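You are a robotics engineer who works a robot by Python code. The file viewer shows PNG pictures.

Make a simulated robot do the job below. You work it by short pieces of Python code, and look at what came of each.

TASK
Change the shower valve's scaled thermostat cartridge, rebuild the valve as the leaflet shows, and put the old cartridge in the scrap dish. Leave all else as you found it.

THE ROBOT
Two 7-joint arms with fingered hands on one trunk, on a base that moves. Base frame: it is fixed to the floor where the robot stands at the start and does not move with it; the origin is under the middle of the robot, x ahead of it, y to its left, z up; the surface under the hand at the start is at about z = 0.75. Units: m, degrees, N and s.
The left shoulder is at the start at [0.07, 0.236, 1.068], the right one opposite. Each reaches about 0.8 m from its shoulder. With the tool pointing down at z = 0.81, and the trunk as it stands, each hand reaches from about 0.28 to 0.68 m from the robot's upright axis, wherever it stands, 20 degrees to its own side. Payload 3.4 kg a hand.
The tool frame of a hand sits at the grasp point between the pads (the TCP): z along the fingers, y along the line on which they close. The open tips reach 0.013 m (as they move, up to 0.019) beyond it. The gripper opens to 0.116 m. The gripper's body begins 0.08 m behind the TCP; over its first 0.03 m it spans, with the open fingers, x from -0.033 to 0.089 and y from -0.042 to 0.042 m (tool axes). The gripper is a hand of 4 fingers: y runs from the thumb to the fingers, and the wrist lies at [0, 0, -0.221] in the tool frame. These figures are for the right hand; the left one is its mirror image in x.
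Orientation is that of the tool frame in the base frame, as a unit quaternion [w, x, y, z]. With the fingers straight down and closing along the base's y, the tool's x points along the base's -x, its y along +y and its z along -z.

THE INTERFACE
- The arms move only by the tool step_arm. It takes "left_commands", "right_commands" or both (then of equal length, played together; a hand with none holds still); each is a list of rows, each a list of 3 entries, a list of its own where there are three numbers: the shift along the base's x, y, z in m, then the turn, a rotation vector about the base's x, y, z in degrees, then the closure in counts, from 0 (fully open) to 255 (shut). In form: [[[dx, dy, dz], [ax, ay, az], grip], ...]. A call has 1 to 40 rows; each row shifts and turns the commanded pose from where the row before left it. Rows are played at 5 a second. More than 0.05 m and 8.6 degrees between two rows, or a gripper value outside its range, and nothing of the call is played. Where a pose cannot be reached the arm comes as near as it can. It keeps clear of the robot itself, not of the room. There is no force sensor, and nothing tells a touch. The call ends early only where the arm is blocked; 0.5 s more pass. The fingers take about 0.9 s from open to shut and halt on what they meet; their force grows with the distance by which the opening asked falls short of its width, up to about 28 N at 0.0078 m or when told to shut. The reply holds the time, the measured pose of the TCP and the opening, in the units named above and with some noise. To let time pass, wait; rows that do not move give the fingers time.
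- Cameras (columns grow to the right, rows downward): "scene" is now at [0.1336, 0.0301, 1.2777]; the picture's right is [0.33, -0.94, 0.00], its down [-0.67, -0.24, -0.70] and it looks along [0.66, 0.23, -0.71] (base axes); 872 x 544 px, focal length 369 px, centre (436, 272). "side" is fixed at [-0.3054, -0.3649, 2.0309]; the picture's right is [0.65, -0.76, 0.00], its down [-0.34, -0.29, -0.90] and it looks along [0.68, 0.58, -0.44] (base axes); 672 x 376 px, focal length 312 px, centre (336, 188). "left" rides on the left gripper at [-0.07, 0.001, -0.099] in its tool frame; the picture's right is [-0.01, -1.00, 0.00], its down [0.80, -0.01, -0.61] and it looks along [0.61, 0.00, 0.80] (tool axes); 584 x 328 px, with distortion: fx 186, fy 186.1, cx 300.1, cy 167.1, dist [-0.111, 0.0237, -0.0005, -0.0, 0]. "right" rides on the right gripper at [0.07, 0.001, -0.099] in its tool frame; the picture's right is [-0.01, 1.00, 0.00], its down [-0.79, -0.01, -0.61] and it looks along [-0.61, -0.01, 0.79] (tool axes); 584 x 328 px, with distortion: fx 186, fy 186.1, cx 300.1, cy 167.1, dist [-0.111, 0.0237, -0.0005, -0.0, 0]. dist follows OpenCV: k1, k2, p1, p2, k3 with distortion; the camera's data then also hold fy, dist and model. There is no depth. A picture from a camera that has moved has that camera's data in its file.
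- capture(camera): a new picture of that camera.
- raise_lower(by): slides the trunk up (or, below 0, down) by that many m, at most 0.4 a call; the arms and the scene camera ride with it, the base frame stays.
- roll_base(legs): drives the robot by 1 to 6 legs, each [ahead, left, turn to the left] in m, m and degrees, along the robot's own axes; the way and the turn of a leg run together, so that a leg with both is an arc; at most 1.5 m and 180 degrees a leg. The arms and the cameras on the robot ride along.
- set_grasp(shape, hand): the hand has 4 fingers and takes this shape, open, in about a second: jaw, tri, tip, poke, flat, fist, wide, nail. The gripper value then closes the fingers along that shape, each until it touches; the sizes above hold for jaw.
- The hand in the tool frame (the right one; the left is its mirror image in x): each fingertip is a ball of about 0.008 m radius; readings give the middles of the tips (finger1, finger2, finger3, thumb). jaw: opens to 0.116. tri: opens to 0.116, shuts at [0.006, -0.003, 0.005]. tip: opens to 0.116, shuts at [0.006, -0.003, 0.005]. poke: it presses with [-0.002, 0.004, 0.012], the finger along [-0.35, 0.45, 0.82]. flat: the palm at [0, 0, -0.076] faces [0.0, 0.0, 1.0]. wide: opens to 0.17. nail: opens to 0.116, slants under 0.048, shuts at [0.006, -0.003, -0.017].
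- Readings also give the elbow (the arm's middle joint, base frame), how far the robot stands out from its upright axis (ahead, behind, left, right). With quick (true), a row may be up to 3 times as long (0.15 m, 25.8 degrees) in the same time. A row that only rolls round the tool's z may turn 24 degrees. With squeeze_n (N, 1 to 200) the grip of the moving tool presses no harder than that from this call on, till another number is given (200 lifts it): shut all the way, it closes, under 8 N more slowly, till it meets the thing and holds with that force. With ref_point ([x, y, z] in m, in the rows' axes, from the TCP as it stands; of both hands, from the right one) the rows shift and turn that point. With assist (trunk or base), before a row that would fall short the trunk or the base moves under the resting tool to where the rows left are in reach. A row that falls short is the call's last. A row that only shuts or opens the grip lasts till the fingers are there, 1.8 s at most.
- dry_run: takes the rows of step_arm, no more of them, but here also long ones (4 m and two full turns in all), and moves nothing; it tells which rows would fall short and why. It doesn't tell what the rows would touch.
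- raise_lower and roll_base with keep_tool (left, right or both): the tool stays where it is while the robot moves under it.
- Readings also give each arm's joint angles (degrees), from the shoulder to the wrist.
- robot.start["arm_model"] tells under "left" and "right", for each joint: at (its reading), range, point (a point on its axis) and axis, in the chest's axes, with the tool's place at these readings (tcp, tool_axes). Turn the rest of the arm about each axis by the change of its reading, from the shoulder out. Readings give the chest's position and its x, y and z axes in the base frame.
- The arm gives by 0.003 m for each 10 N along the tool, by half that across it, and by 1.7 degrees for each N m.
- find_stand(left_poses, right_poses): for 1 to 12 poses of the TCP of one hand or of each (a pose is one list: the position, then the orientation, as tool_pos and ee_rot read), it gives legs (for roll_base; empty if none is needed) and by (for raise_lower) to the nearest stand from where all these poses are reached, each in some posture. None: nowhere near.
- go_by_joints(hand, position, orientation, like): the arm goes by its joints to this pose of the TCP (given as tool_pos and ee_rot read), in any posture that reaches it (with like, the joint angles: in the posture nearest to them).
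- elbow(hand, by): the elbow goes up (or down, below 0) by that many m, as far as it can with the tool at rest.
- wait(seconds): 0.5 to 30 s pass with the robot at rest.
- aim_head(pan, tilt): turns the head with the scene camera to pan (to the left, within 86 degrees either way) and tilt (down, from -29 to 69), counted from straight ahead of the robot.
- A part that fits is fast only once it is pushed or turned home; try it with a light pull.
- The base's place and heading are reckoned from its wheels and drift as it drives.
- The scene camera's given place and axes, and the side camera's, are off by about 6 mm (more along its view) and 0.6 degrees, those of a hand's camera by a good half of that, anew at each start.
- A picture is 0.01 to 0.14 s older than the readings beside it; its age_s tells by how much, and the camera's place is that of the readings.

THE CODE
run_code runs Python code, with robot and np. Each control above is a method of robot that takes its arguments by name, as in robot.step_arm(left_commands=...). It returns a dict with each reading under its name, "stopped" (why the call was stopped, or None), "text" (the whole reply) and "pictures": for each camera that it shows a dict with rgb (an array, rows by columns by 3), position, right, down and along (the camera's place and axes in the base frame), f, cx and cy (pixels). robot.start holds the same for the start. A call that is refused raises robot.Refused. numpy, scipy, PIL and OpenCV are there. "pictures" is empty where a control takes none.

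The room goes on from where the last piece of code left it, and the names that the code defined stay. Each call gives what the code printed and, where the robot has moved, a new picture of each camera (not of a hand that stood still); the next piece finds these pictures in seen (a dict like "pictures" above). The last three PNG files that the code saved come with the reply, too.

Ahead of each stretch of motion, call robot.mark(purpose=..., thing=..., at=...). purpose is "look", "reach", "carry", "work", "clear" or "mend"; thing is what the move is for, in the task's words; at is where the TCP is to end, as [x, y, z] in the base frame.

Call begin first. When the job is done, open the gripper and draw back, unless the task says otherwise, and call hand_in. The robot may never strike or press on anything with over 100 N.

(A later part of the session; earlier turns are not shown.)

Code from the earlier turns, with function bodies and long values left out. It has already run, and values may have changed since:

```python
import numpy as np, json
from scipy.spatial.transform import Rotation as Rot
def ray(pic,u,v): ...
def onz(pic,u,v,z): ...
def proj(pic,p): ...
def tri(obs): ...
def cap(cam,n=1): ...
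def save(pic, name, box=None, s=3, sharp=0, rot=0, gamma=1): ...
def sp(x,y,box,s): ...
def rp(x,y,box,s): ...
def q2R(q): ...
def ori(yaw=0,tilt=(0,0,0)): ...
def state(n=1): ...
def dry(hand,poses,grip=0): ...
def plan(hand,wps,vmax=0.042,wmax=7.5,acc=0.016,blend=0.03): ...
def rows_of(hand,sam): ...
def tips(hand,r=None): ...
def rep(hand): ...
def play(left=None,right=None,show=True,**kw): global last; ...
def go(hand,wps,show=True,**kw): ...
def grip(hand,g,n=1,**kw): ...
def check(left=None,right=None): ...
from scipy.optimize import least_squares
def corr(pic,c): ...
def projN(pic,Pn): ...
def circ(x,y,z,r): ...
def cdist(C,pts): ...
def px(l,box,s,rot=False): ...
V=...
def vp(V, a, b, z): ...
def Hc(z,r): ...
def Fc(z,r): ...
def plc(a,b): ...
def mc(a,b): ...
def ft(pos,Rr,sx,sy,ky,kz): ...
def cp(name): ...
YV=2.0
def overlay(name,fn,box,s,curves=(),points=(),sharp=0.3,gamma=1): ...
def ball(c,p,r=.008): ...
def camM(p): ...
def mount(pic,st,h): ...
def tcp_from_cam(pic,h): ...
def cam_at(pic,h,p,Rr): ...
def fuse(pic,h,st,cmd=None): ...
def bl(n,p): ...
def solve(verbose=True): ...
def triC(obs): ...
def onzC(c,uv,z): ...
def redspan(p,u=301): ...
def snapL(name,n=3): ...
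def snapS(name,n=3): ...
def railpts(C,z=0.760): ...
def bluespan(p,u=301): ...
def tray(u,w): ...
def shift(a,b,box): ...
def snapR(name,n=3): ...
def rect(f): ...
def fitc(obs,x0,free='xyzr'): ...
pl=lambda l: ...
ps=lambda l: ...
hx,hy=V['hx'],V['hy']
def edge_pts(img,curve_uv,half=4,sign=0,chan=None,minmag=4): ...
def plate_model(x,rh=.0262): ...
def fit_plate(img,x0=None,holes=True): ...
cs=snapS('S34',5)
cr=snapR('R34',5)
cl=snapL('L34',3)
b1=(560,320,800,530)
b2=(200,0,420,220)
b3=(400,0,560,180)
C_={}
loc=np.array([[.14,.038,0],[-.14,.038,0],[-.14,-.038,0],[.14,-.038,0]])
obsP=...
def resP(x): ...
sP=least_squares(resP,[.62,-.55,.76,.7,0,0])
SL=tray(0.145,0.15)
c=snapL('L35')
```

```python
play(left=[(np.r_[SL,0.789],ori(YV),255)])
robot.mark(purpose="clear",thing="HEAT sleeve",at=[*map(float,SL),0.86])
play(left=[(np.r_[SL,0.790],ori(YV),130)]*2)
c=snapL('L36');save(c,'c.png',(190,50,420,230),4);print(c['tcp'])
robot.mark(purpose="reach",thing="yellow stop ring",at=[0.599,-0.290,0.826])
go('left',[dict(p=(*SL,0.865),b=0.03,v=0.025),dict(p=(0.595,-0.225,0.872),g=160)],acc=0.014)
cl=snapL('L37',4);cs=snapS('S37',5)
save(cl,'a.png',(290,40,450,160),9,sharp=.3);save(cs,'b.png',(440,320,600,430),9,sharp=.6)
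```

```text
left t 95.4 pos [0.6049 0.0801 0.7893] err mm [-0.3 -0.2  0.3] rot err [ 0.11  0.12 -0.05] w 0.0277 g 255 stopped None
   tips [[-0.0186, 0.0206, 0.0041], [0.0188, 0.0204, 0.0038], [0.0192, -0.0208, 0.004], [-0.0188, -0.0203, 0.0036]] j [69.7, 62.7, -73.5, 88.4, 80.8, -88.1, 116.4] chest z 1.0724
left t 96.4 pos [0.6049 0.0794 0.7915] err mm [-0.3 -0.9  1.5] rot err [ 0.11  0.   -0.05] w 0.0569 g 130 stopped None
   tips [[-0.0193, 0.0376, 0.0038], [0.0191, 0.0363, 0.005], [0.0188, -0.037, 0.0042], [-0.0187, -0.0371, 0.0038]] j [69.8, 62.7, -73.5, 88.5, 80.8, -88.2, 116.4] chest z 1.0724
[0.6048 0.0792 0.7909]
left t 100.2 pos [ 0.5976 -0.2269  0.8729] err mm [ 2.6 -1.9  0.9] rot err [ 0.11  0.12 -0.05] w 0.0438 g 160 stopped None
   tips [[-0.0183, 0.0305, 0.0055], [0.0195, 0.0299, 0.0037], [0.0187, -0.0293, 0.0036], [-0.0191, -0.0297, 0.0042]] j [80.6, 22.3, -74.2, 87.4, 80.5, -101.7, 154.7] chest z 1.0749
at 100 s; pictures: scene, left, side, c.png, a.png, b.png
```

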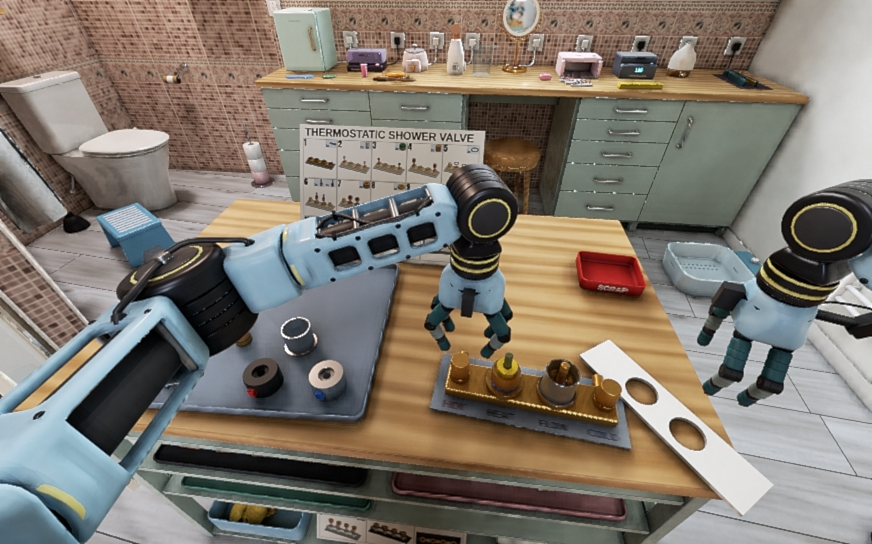

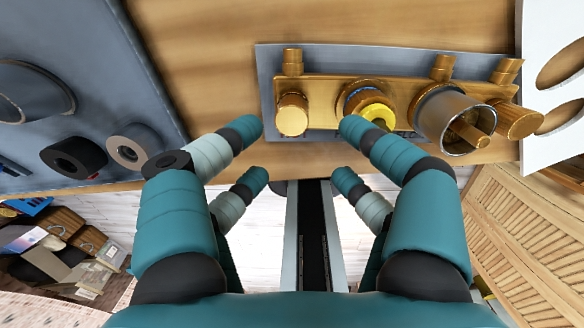

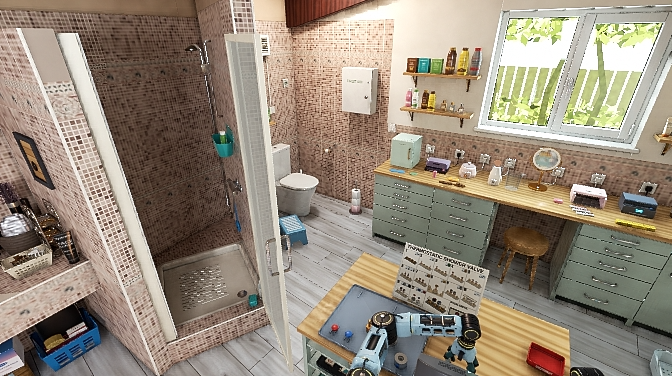

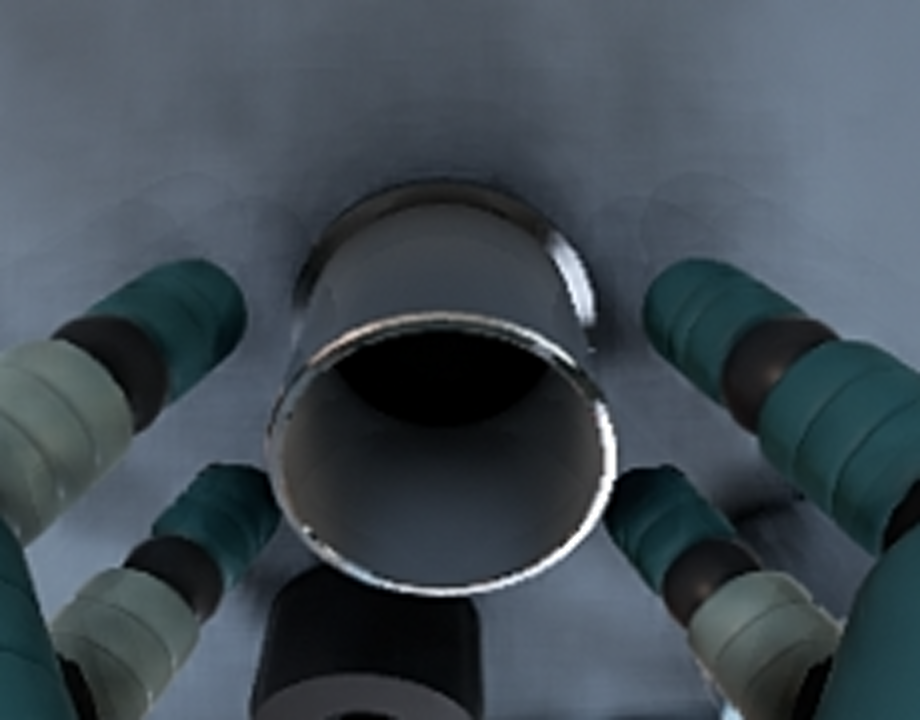

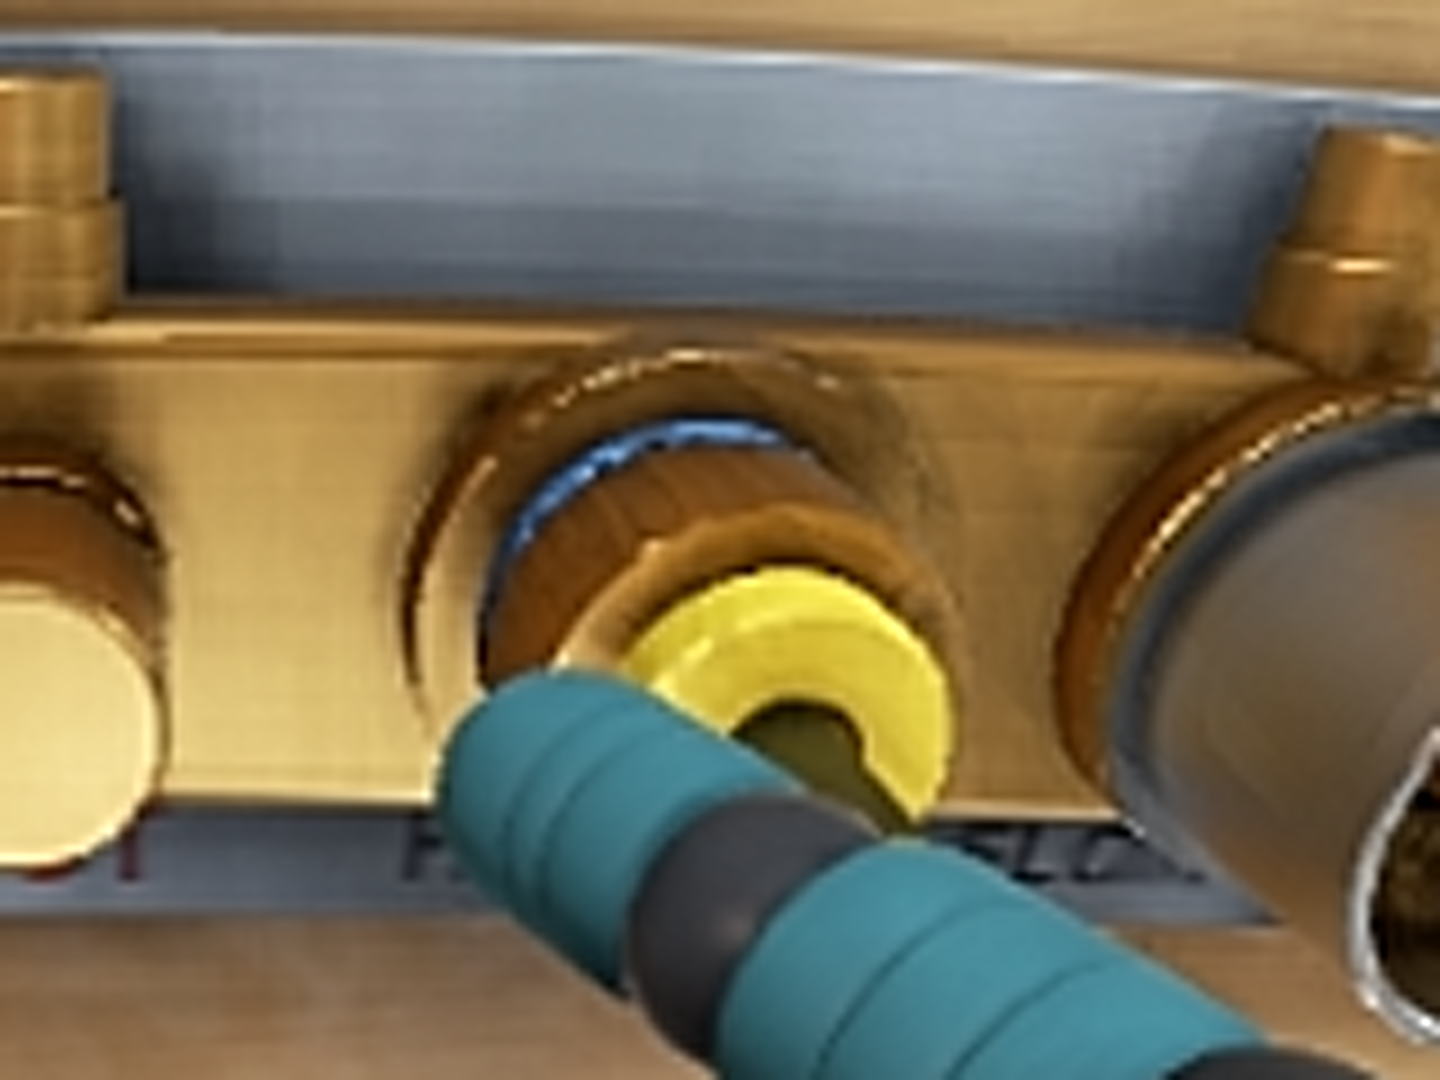

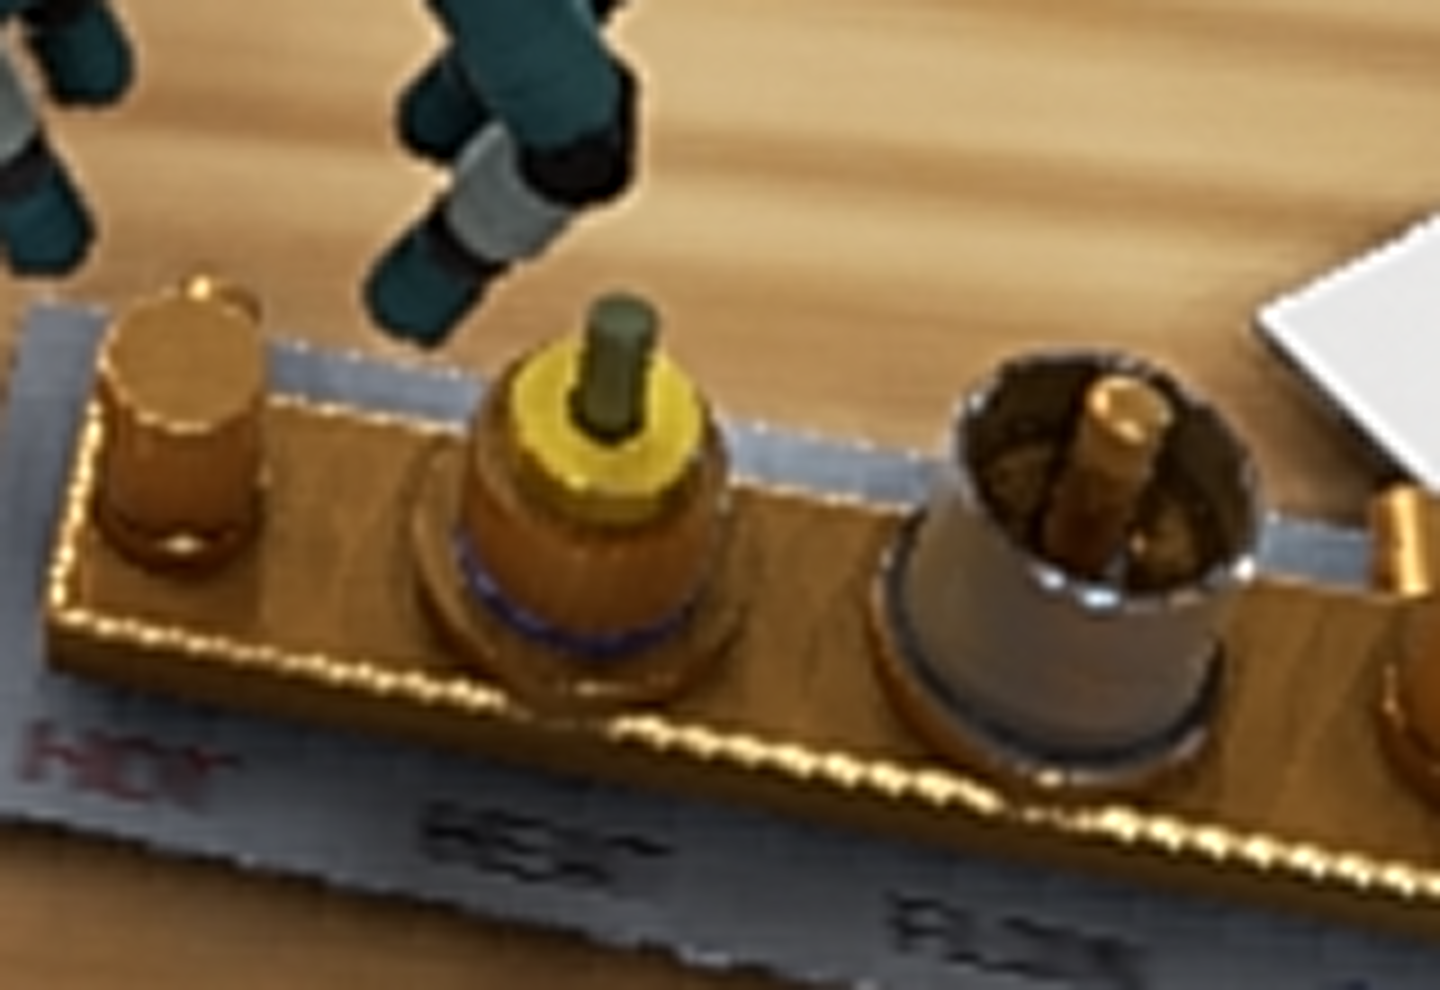

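```python
bl_=(290,40,450,160);bs=(440,320,600,430)
pl=lambda l:(cl,px(l,bl_,9));ps=lambda l:(cs,px(l,bs,9))
print('ring top',fitc([pl([(660,690),(720,635),(800,610),(890,635),(948,720),(935,805)]),ps([(510,405),(535,358),(680,375),(702,430),(670,480),(615,496),(545,465)])],(hx,hy,.823,.0155)))
print('ring bottom',fitc([pl([(625,660),(690,598),(780,565),(860,585)]),ps([(540,495),(605,527),(665,510)])],(hx,hy,.815,.0155),'z'))
print('nut top',fitc([pl([(555,665),(600,590),(680,530),(780,505),(870,530),(940,600)]),ps([(472,440),(490,385),(725,460),(490,500),(600,552),(700,520)])],(hx,hy,.813,.021),'zr'))
print('nut bottom',fitc([pl([(490,650),(520,560),(600,482),(700,447),(800,452)]),ps([(480,570),(530,618),(590,632),(660,618)])],(hx,hy,.785,.021),'zr'))
print('seal',fitc([pl([(478,650),(505,540),(590,455),(690,419),(790,432)]),ps([(457,560),(500,625),(590,655),(680,630)])],(hx,hy,.783,.022),'zr'))
```

```text
ring top (array([ 0.5979, -0.2898,  0.8235,  0.0159]), 0.23)
ring bottom (array([ 0.5989, -0.2901,  0.8133,  0.0155]), 0.35)
nut top (array([ 0.5989, -0.2901,  0.8118,  0.0209]), 0.47)
nut bottom (array([ 0.5989, -0.2901,  0.791 ,  0.0215]), 0.45)
seal (array([ 0.5989, -0.2901,  0.7852,  0.0223]), 0.44)
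at 100 s; pictures: none, as the robot has not moved
```

```python
V.update(zr=.8233,rr=.0157,zr0=.813,zn=.8122,rn=.021,zn0=.790)
Hc_=np.array([0.5987,-0.2893])
go('left',[dict(p=(*Hc_,0.872),g=190,b=0.012),dict(p=(*Hc_,0.836),v=0.014)])
c=snapL('L38');overlay('L38','a.png',(220,70,390,220),7,[Hc('zr','rr')(V),Hc('zst','rst')(V),Hc('zn','rn')(V)]);print(c['tcp'])
```

```text
left t 102.1 pos [ 0.6004 -0.2895  0.8363] err mm [ 1.7 -0.2  0.3] rot err [ 0.23  0.   -0.05] w 0.0306 g 190 stopped None
   tips [[-0.0188, 0.0233, 0.0044], [0.0189, 0.0213, 0.0035], [0.0193, -0.023, 0.005], [-0.0191, -0.0231, 0.0047]] j [80.1, 10.5, -77.9, 76.9, 78.1, -97.7, 156.4] chest z 1.0659
[ 0.6    -0.2899  0.8363]
at 102 s; pictures: scene, left, side, a.png
```

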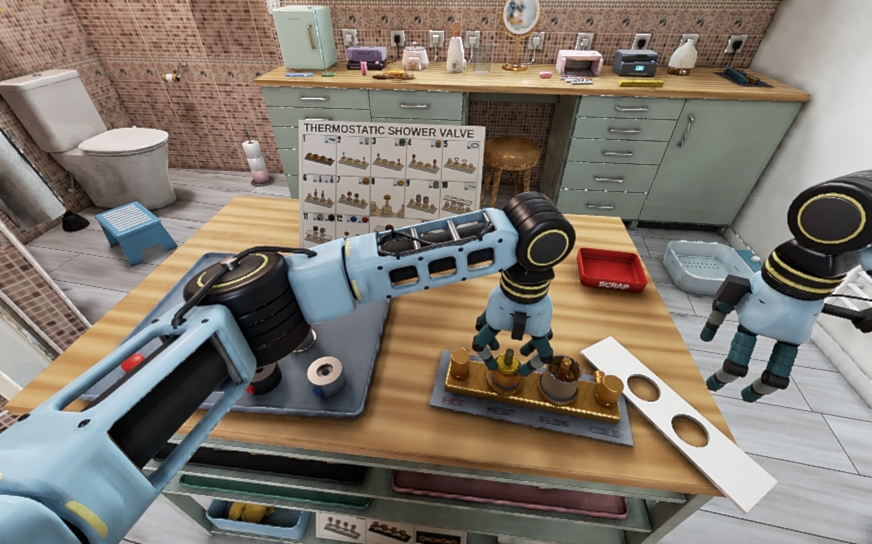

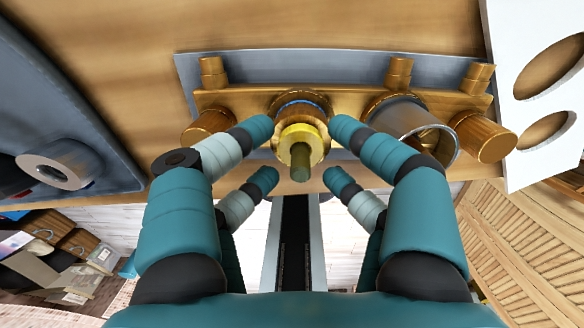

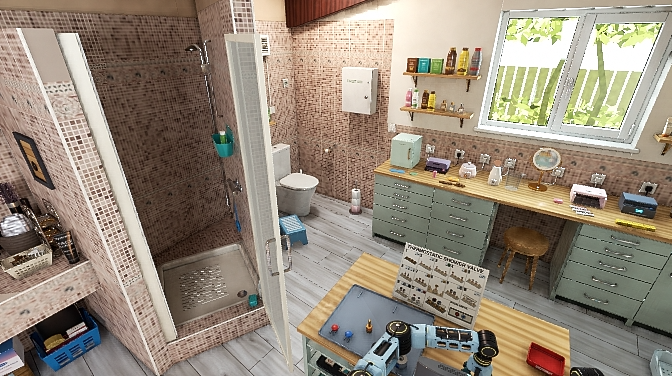

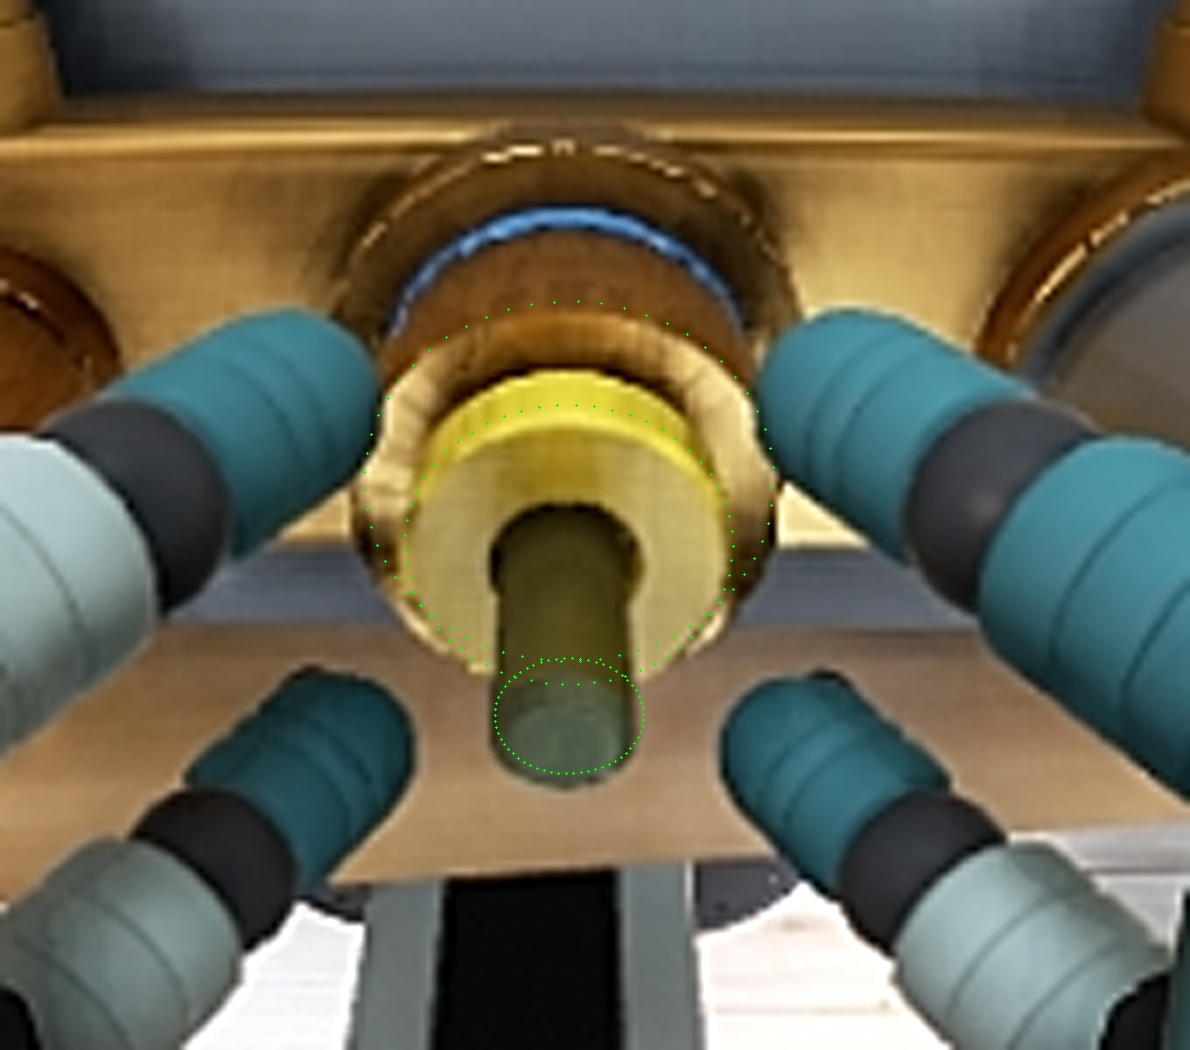

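```python
Hc_=np.array([0.5974,-0.2893])
go('left',[dict(p=(*Hc_,0.8258),v=0.006)])
grip('left',255,squeeze_n=6)
Grg=snapL('L39');overlay('L39','a.png',(220,70,390,220),6,[Hc('zr','rr')(V),Hc('zst','rst')(V)]);print(Grg['tcp'])
robot.mark(purpose="work",thing="yellow stop ring",at=[0.598,-0.290,0.872])
go('left',[dict(p=(*Hc_,0.836),v=0.003)])
c=snapL('L40');save(c,'b.png',(220,70,390,220),6);print(c['tcp'])
save(snapS('S40',3),'c.png',(440,310,600,430),7,sharp=.6)
```

```text
left t 103.0 pos [ 0.5996 -0.2905  0.8264] err mm [ 2.2 -1.2  0.6] rot err [ 0.23  0.12 -0.05] w 0.0306 g 190 stopped None
   tips [[-0.0188, 0.0233, 0.0044], [0.0189, 0.0213, 0.0035], [0.0193, -0.023, 0.005], [-0.0191, -0.0231, 0.0047]] j [79.1, 10.7, -78.5, 77.4, 77.3, -96.8, 156.7] chest z 1.0659
left t 104.4 pos [ 0.5995 -0.2906  0.8269] err mm [ 2.1 -1.3  1.1] rot err [ 0.23  0.   -0.05] w 0.0139 g 255 stopped None
   tips [[-0.0194, 0.0158, 0.0043], [0.0188, 0.0148, 0.0055], [0.0187, -0.0149, 0.0052], [-0.0186, -0.0151, 0.0051]] j [79.1, 10.7, -78.4, 77.4, 77.4, -96.9, 156.6] chest z 1.0659
[ 0.5984 -0.2898  0.8262]
left t 105.9 pos [ 0.5961 -0.2913  0.837 ] err mm [-1.3 -2.   1. ] rot err [ 0.11  0.   -0.05] w 0.0046 g 255 stopped None
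   tips [[-0.019, 0.0083, 0.0021], [0.0189, 0.007, 0.0033], [0.0184, -0.0084, 0.0026], [-0.0182, -0.0084, 0.0036]] j [79.9, 10.6, -77.6, 78.0, 77.9, -98.0, 157.3] chest z 1.066
[ 0.5971 -0.291   0.8364]
at 106 s; pictures: scene, left, side, a.png, b.png, c.png
```

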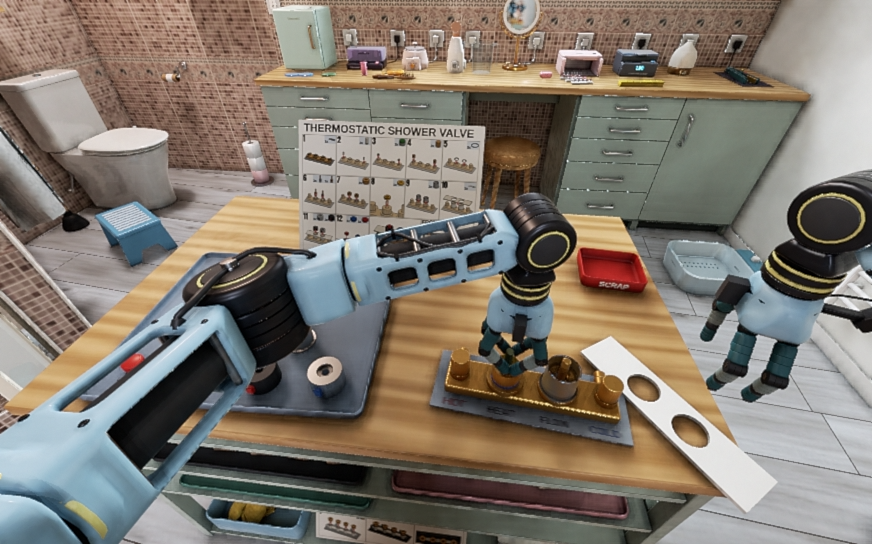

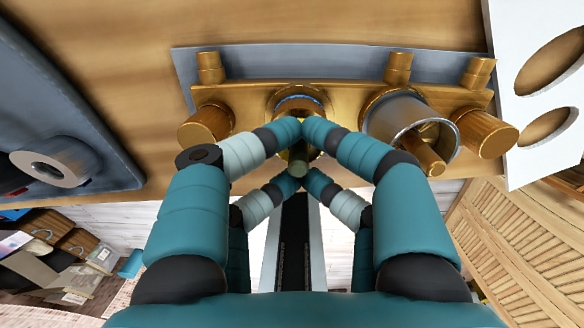

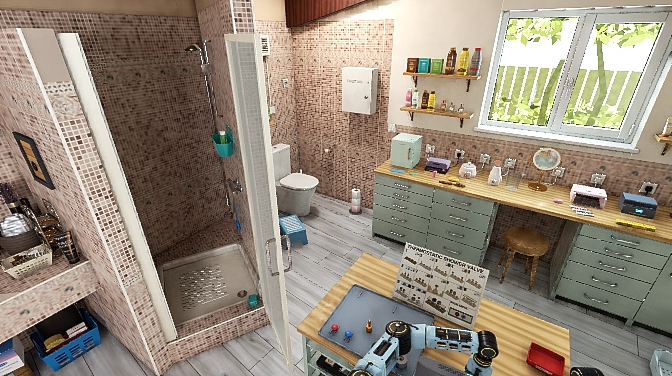

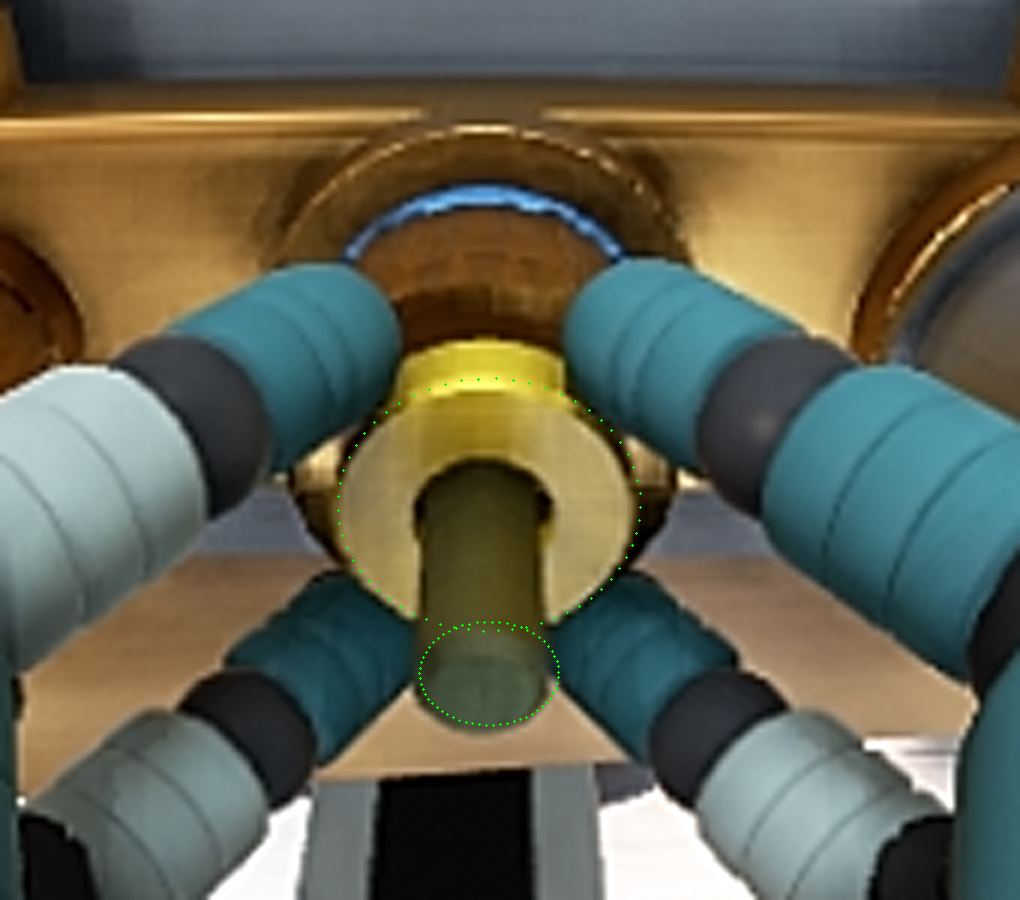

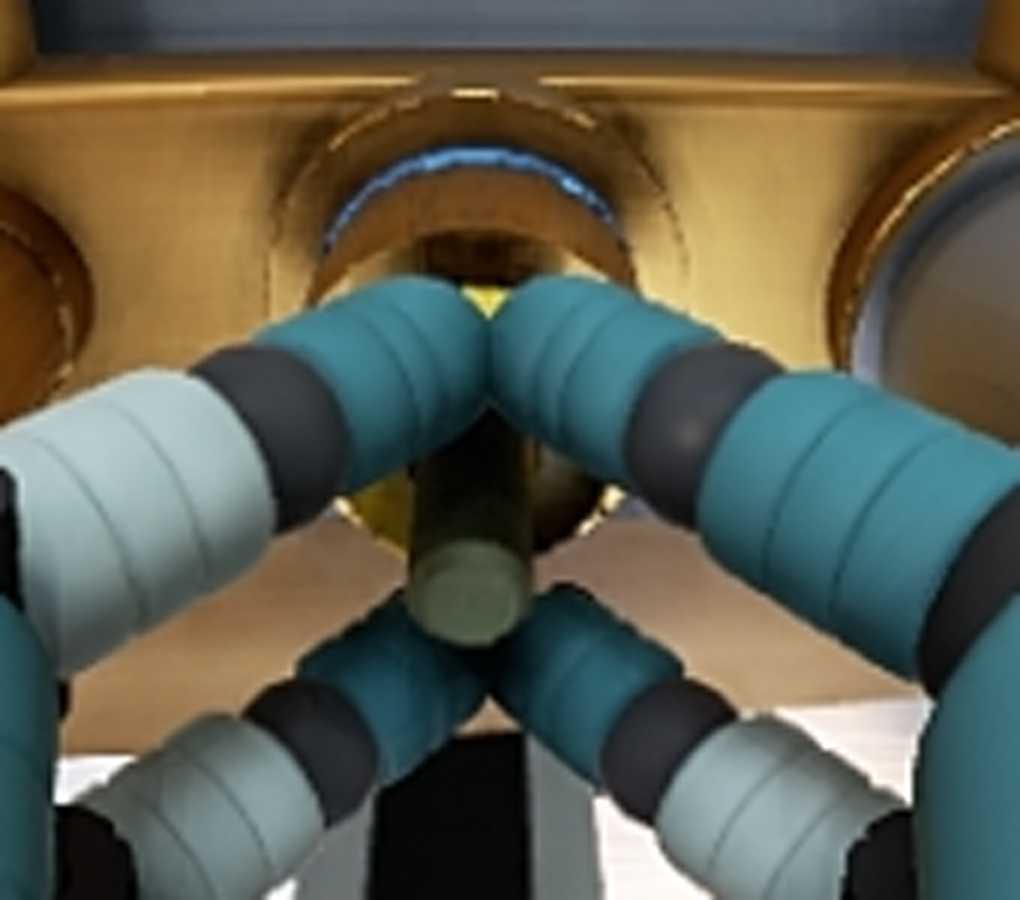

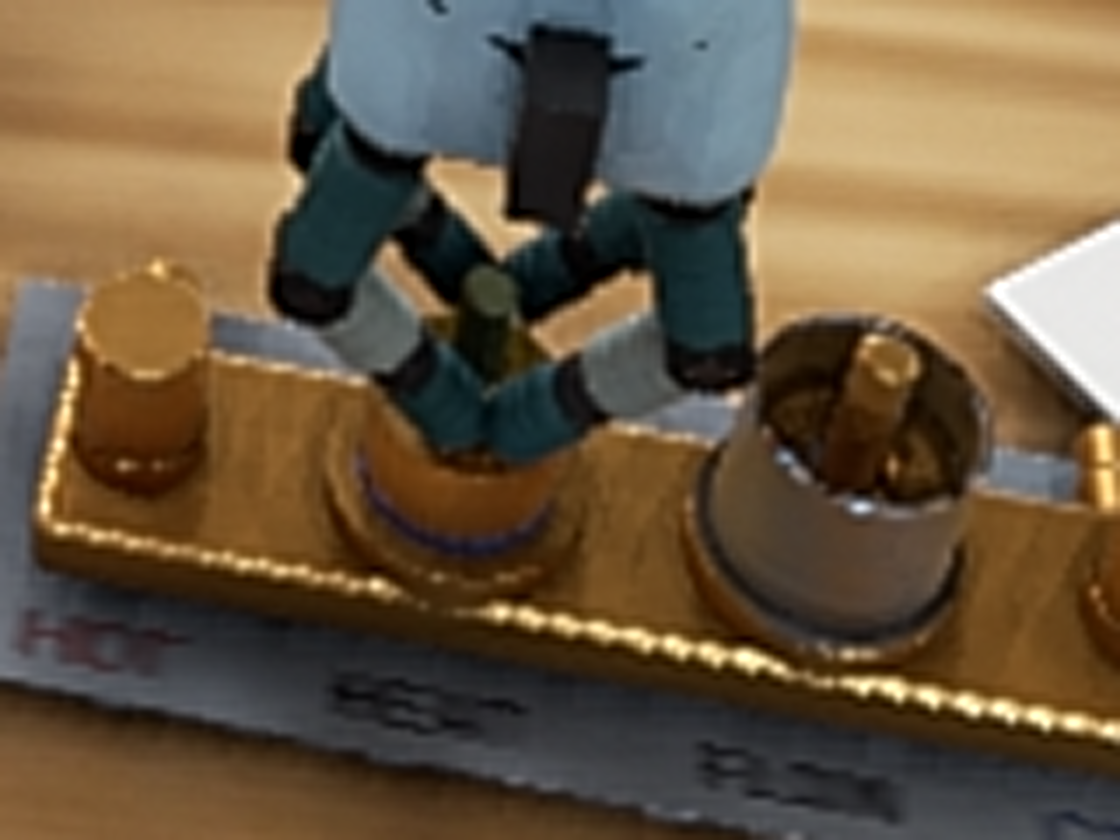

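```python
robot.mark(purpose="mend",thing="yellow stop ring",at=[0.598,-0.290,0.8235])
Hc_=np.array([0.5984,-0.2888])
play(left=[(np.r_[Hc_,0.836],ori(YV),188)]*2,show=False)
go('left',[dict(p=(*Hc_,0.8235),v=0.006)])
c=snapL('L41');print(c['tcp']);overlay('L41','c.png',(220,70,390,220),6,[Hc('zr','rr')(V),Hc('zst','rst')(V)])
grip('left',255,squeeze_n=14)
Grg=snapL('L42');overlay('L42','a.png',(220,70,390,220),6,[Hc('zr','rr')(V),Hc('zst','rst')(V)]);print(Grg['tcp'])
```

```text
left t 107.7 pos [ 0.5986 -0.2907  0.8237] err mm [ 0.2 -1.9  0.2] rot err [ 0.23  0.12 -0.05] w 0.0311 g 188 stopped None
   tips [[-0.0192, 0.0233, 0.0035], [0.019, 0.0234, 0.0041], [0.0184, -0.0235, 0.0048], [-0.0174, -0.0225, 0.0046]] j [78.8, 10.6, -78.3, 77.4, 77.0, -96.9, 156.6] chest z 1.0659
[ 0.5985 -0.2898  0.8241]
left t 109.0 pos [ 0.5974 -0.2909  0.8252] err mm [-1.  -2.1  1.7] rot err [ 0.    0.   -0.05] w 0.0119 g 255 stopped None
   tips [[-0.019, 0.0172, 0.006], [0.0194, 0.0157, 0.0046], [0.0189, -0.0143, 0.0054], [-0.0187, -0.0157, 0.0051]] j [78.9, 10.6, -78.2, 77.4, 77.0, -96.9, 156.6] chest z 1.0659
[ 0.5984 -0.2904  0.8247]
at 109 s; pictures: scene, left, side, c.png, a.png
```

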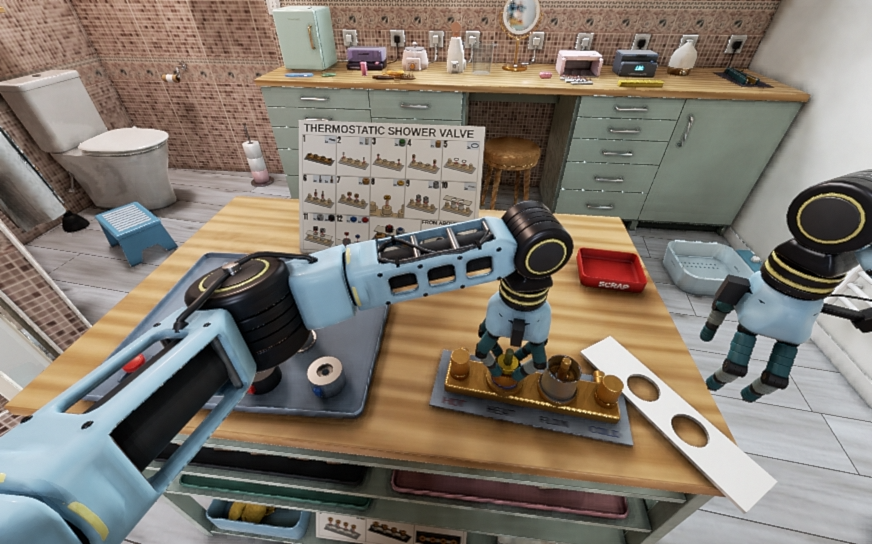

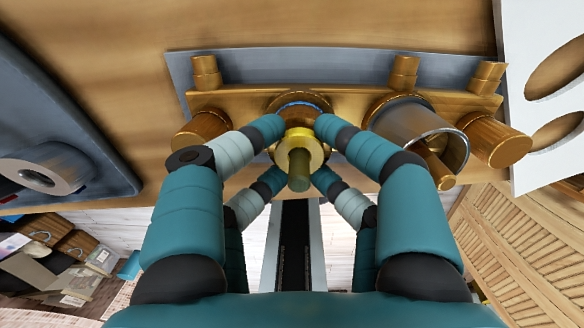

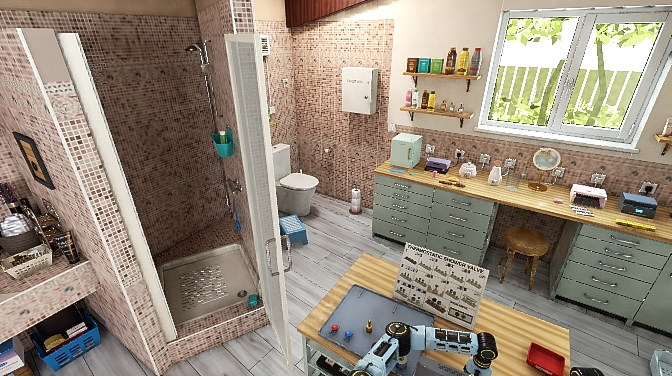

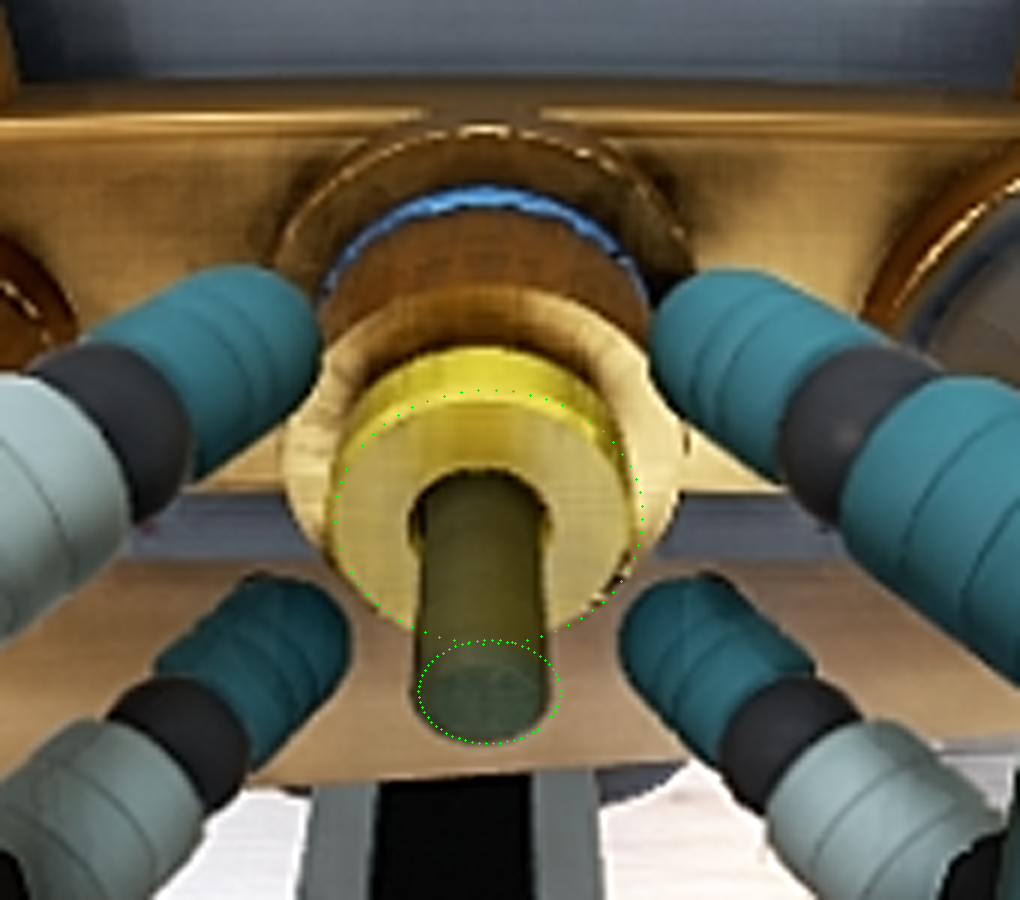

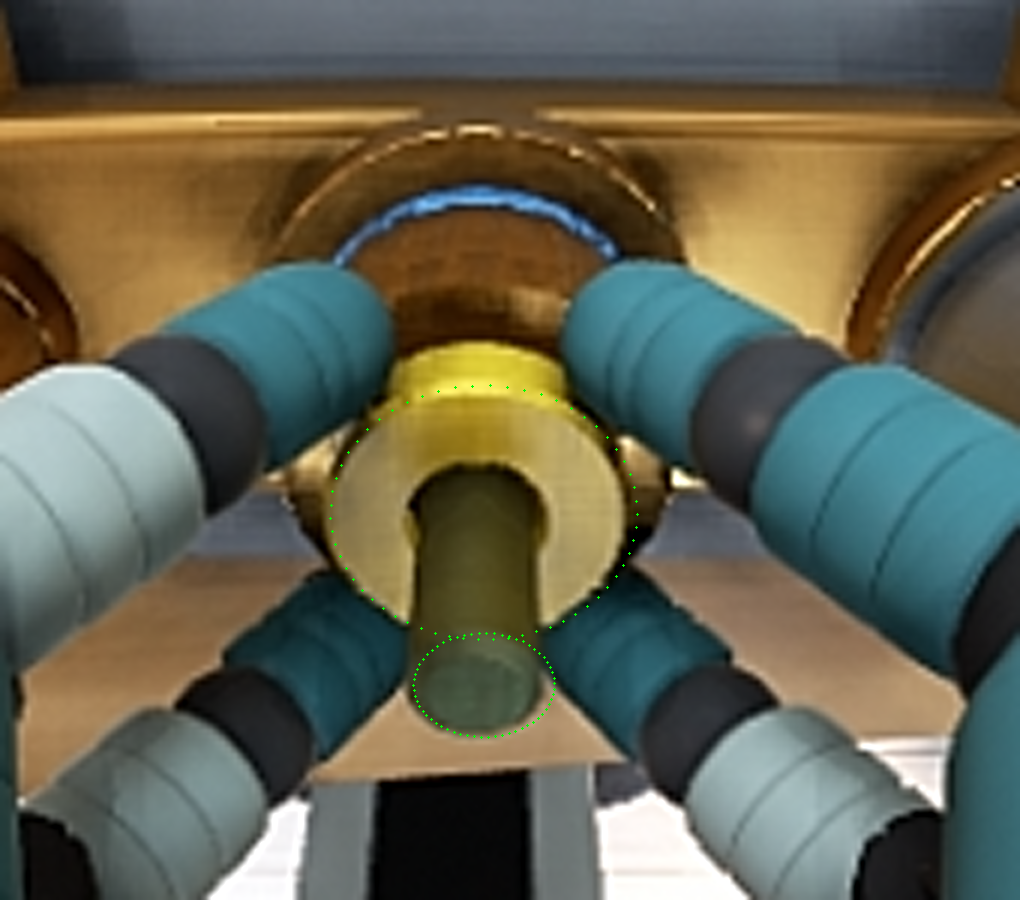

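```python
play(left=[(np.r_[Hc_,0.8245],ori(YV),255),(np.r_[Hc_,0.8255],ori(YV),255)]+[(np.r_[Hc_,0.8258],ori(YV),255)]*3)
c=snapL('L43');overlay('L43','a.png',(220,70,390,220),6,[Hc('zr','rr')(V),Hc('zst','rst')(V)]);print(c['tcp'])
```

```text
left t 110.1 pos [ 0.5974 -0.2911  0.825 ] err mm [-1.  -2.3 -0.8] rot err [ 0.23  0.   -0.17] w 0.012 g 255 stopped None
   tips [[-0.0192, 0.0165, 0.0042], [0.0195, 0.0156, 0.0049], [0.0197, -0.0138, 0.0054], [-0.0202, -0.0142, 0.0048]] j [78.9, 10.5, -78.2, 77.3, 77.0, -97.0, 156.6] chest z 1.0659
[ 0.598  -0.2901  0.8253]
at 110 s; pictures: scene, side, a.png
```

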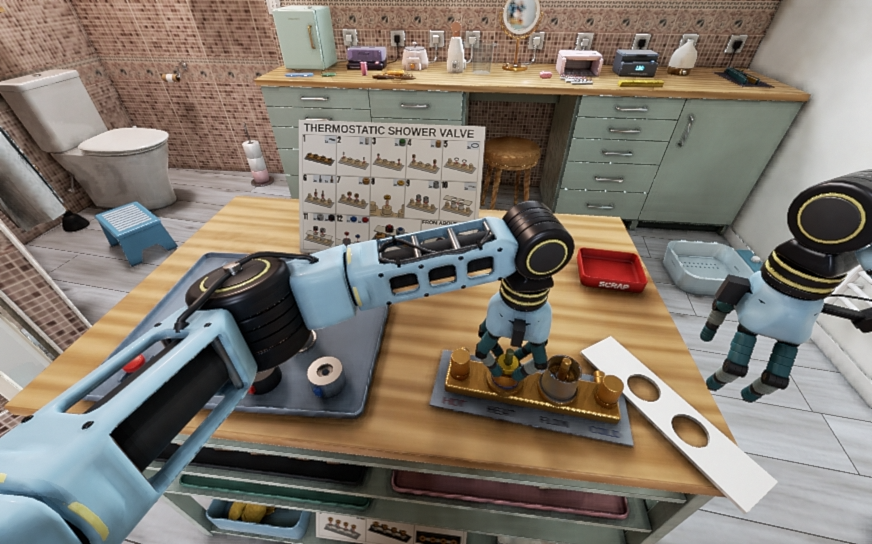

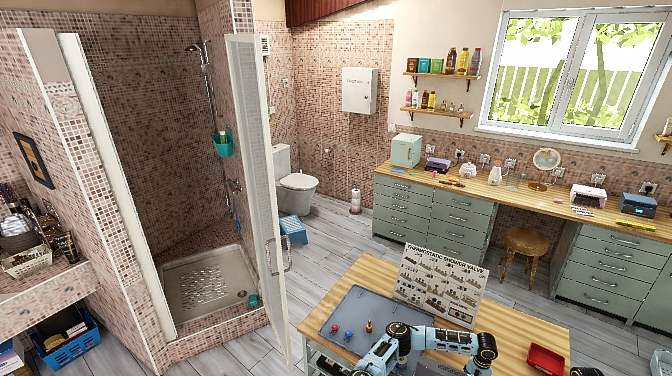

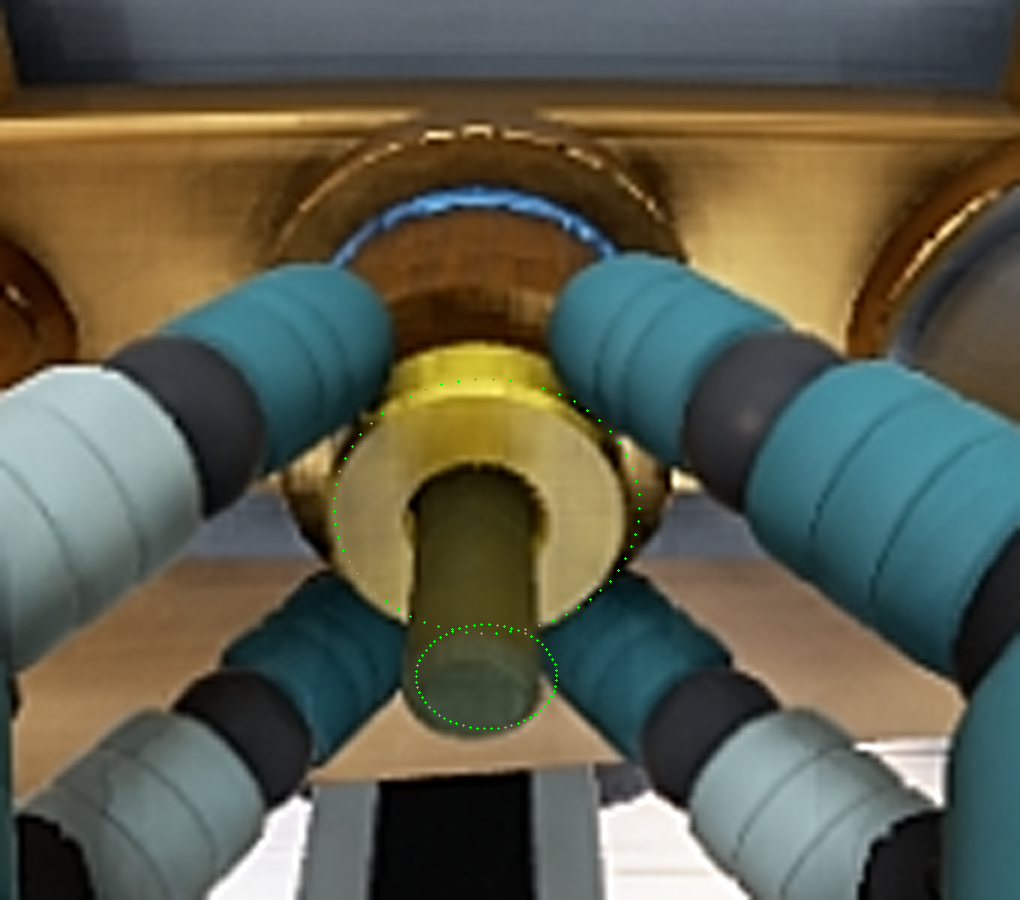

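```python
play(left=[(np.r_[Hc_,z],ori(YV),255) for z in (0.8266,0.8274,0.8282,0.829,0.8298,0.8306)])
c=snapL('L44');overlay('L44','a.png',(220,70,390,220),6,[Hc('zr','rr')(V),Hc('zst','rst')(V)]);print(c['tcp'])
save(snapS('S44',3),'c.png',(440,310,600,430),7,sharp=.6)
```

```text
left t 111.5 pos [ 0.5975 -0.2908  0.8251] err mm [-0.9 -2.  -5.5] rot err [ 0.11  0.23 -0.17] w 0.0119 g 255 stopped None
   tips [[-0.0192, 0.0165, 0.0042], [0.0195, 0.0156, 0.0049], [0.0197, -0.0138, 0.0054], [-0.0202, -0.0142, 0.0048]] j [78.9, 10.8, -78.0, 77.7, 77.1, -97.1, 156.6] chest z 1.0658
[ 0.5979 -0.2899  0.8273]
at 112 s; pictures: scene, side, a.png, c.png
```

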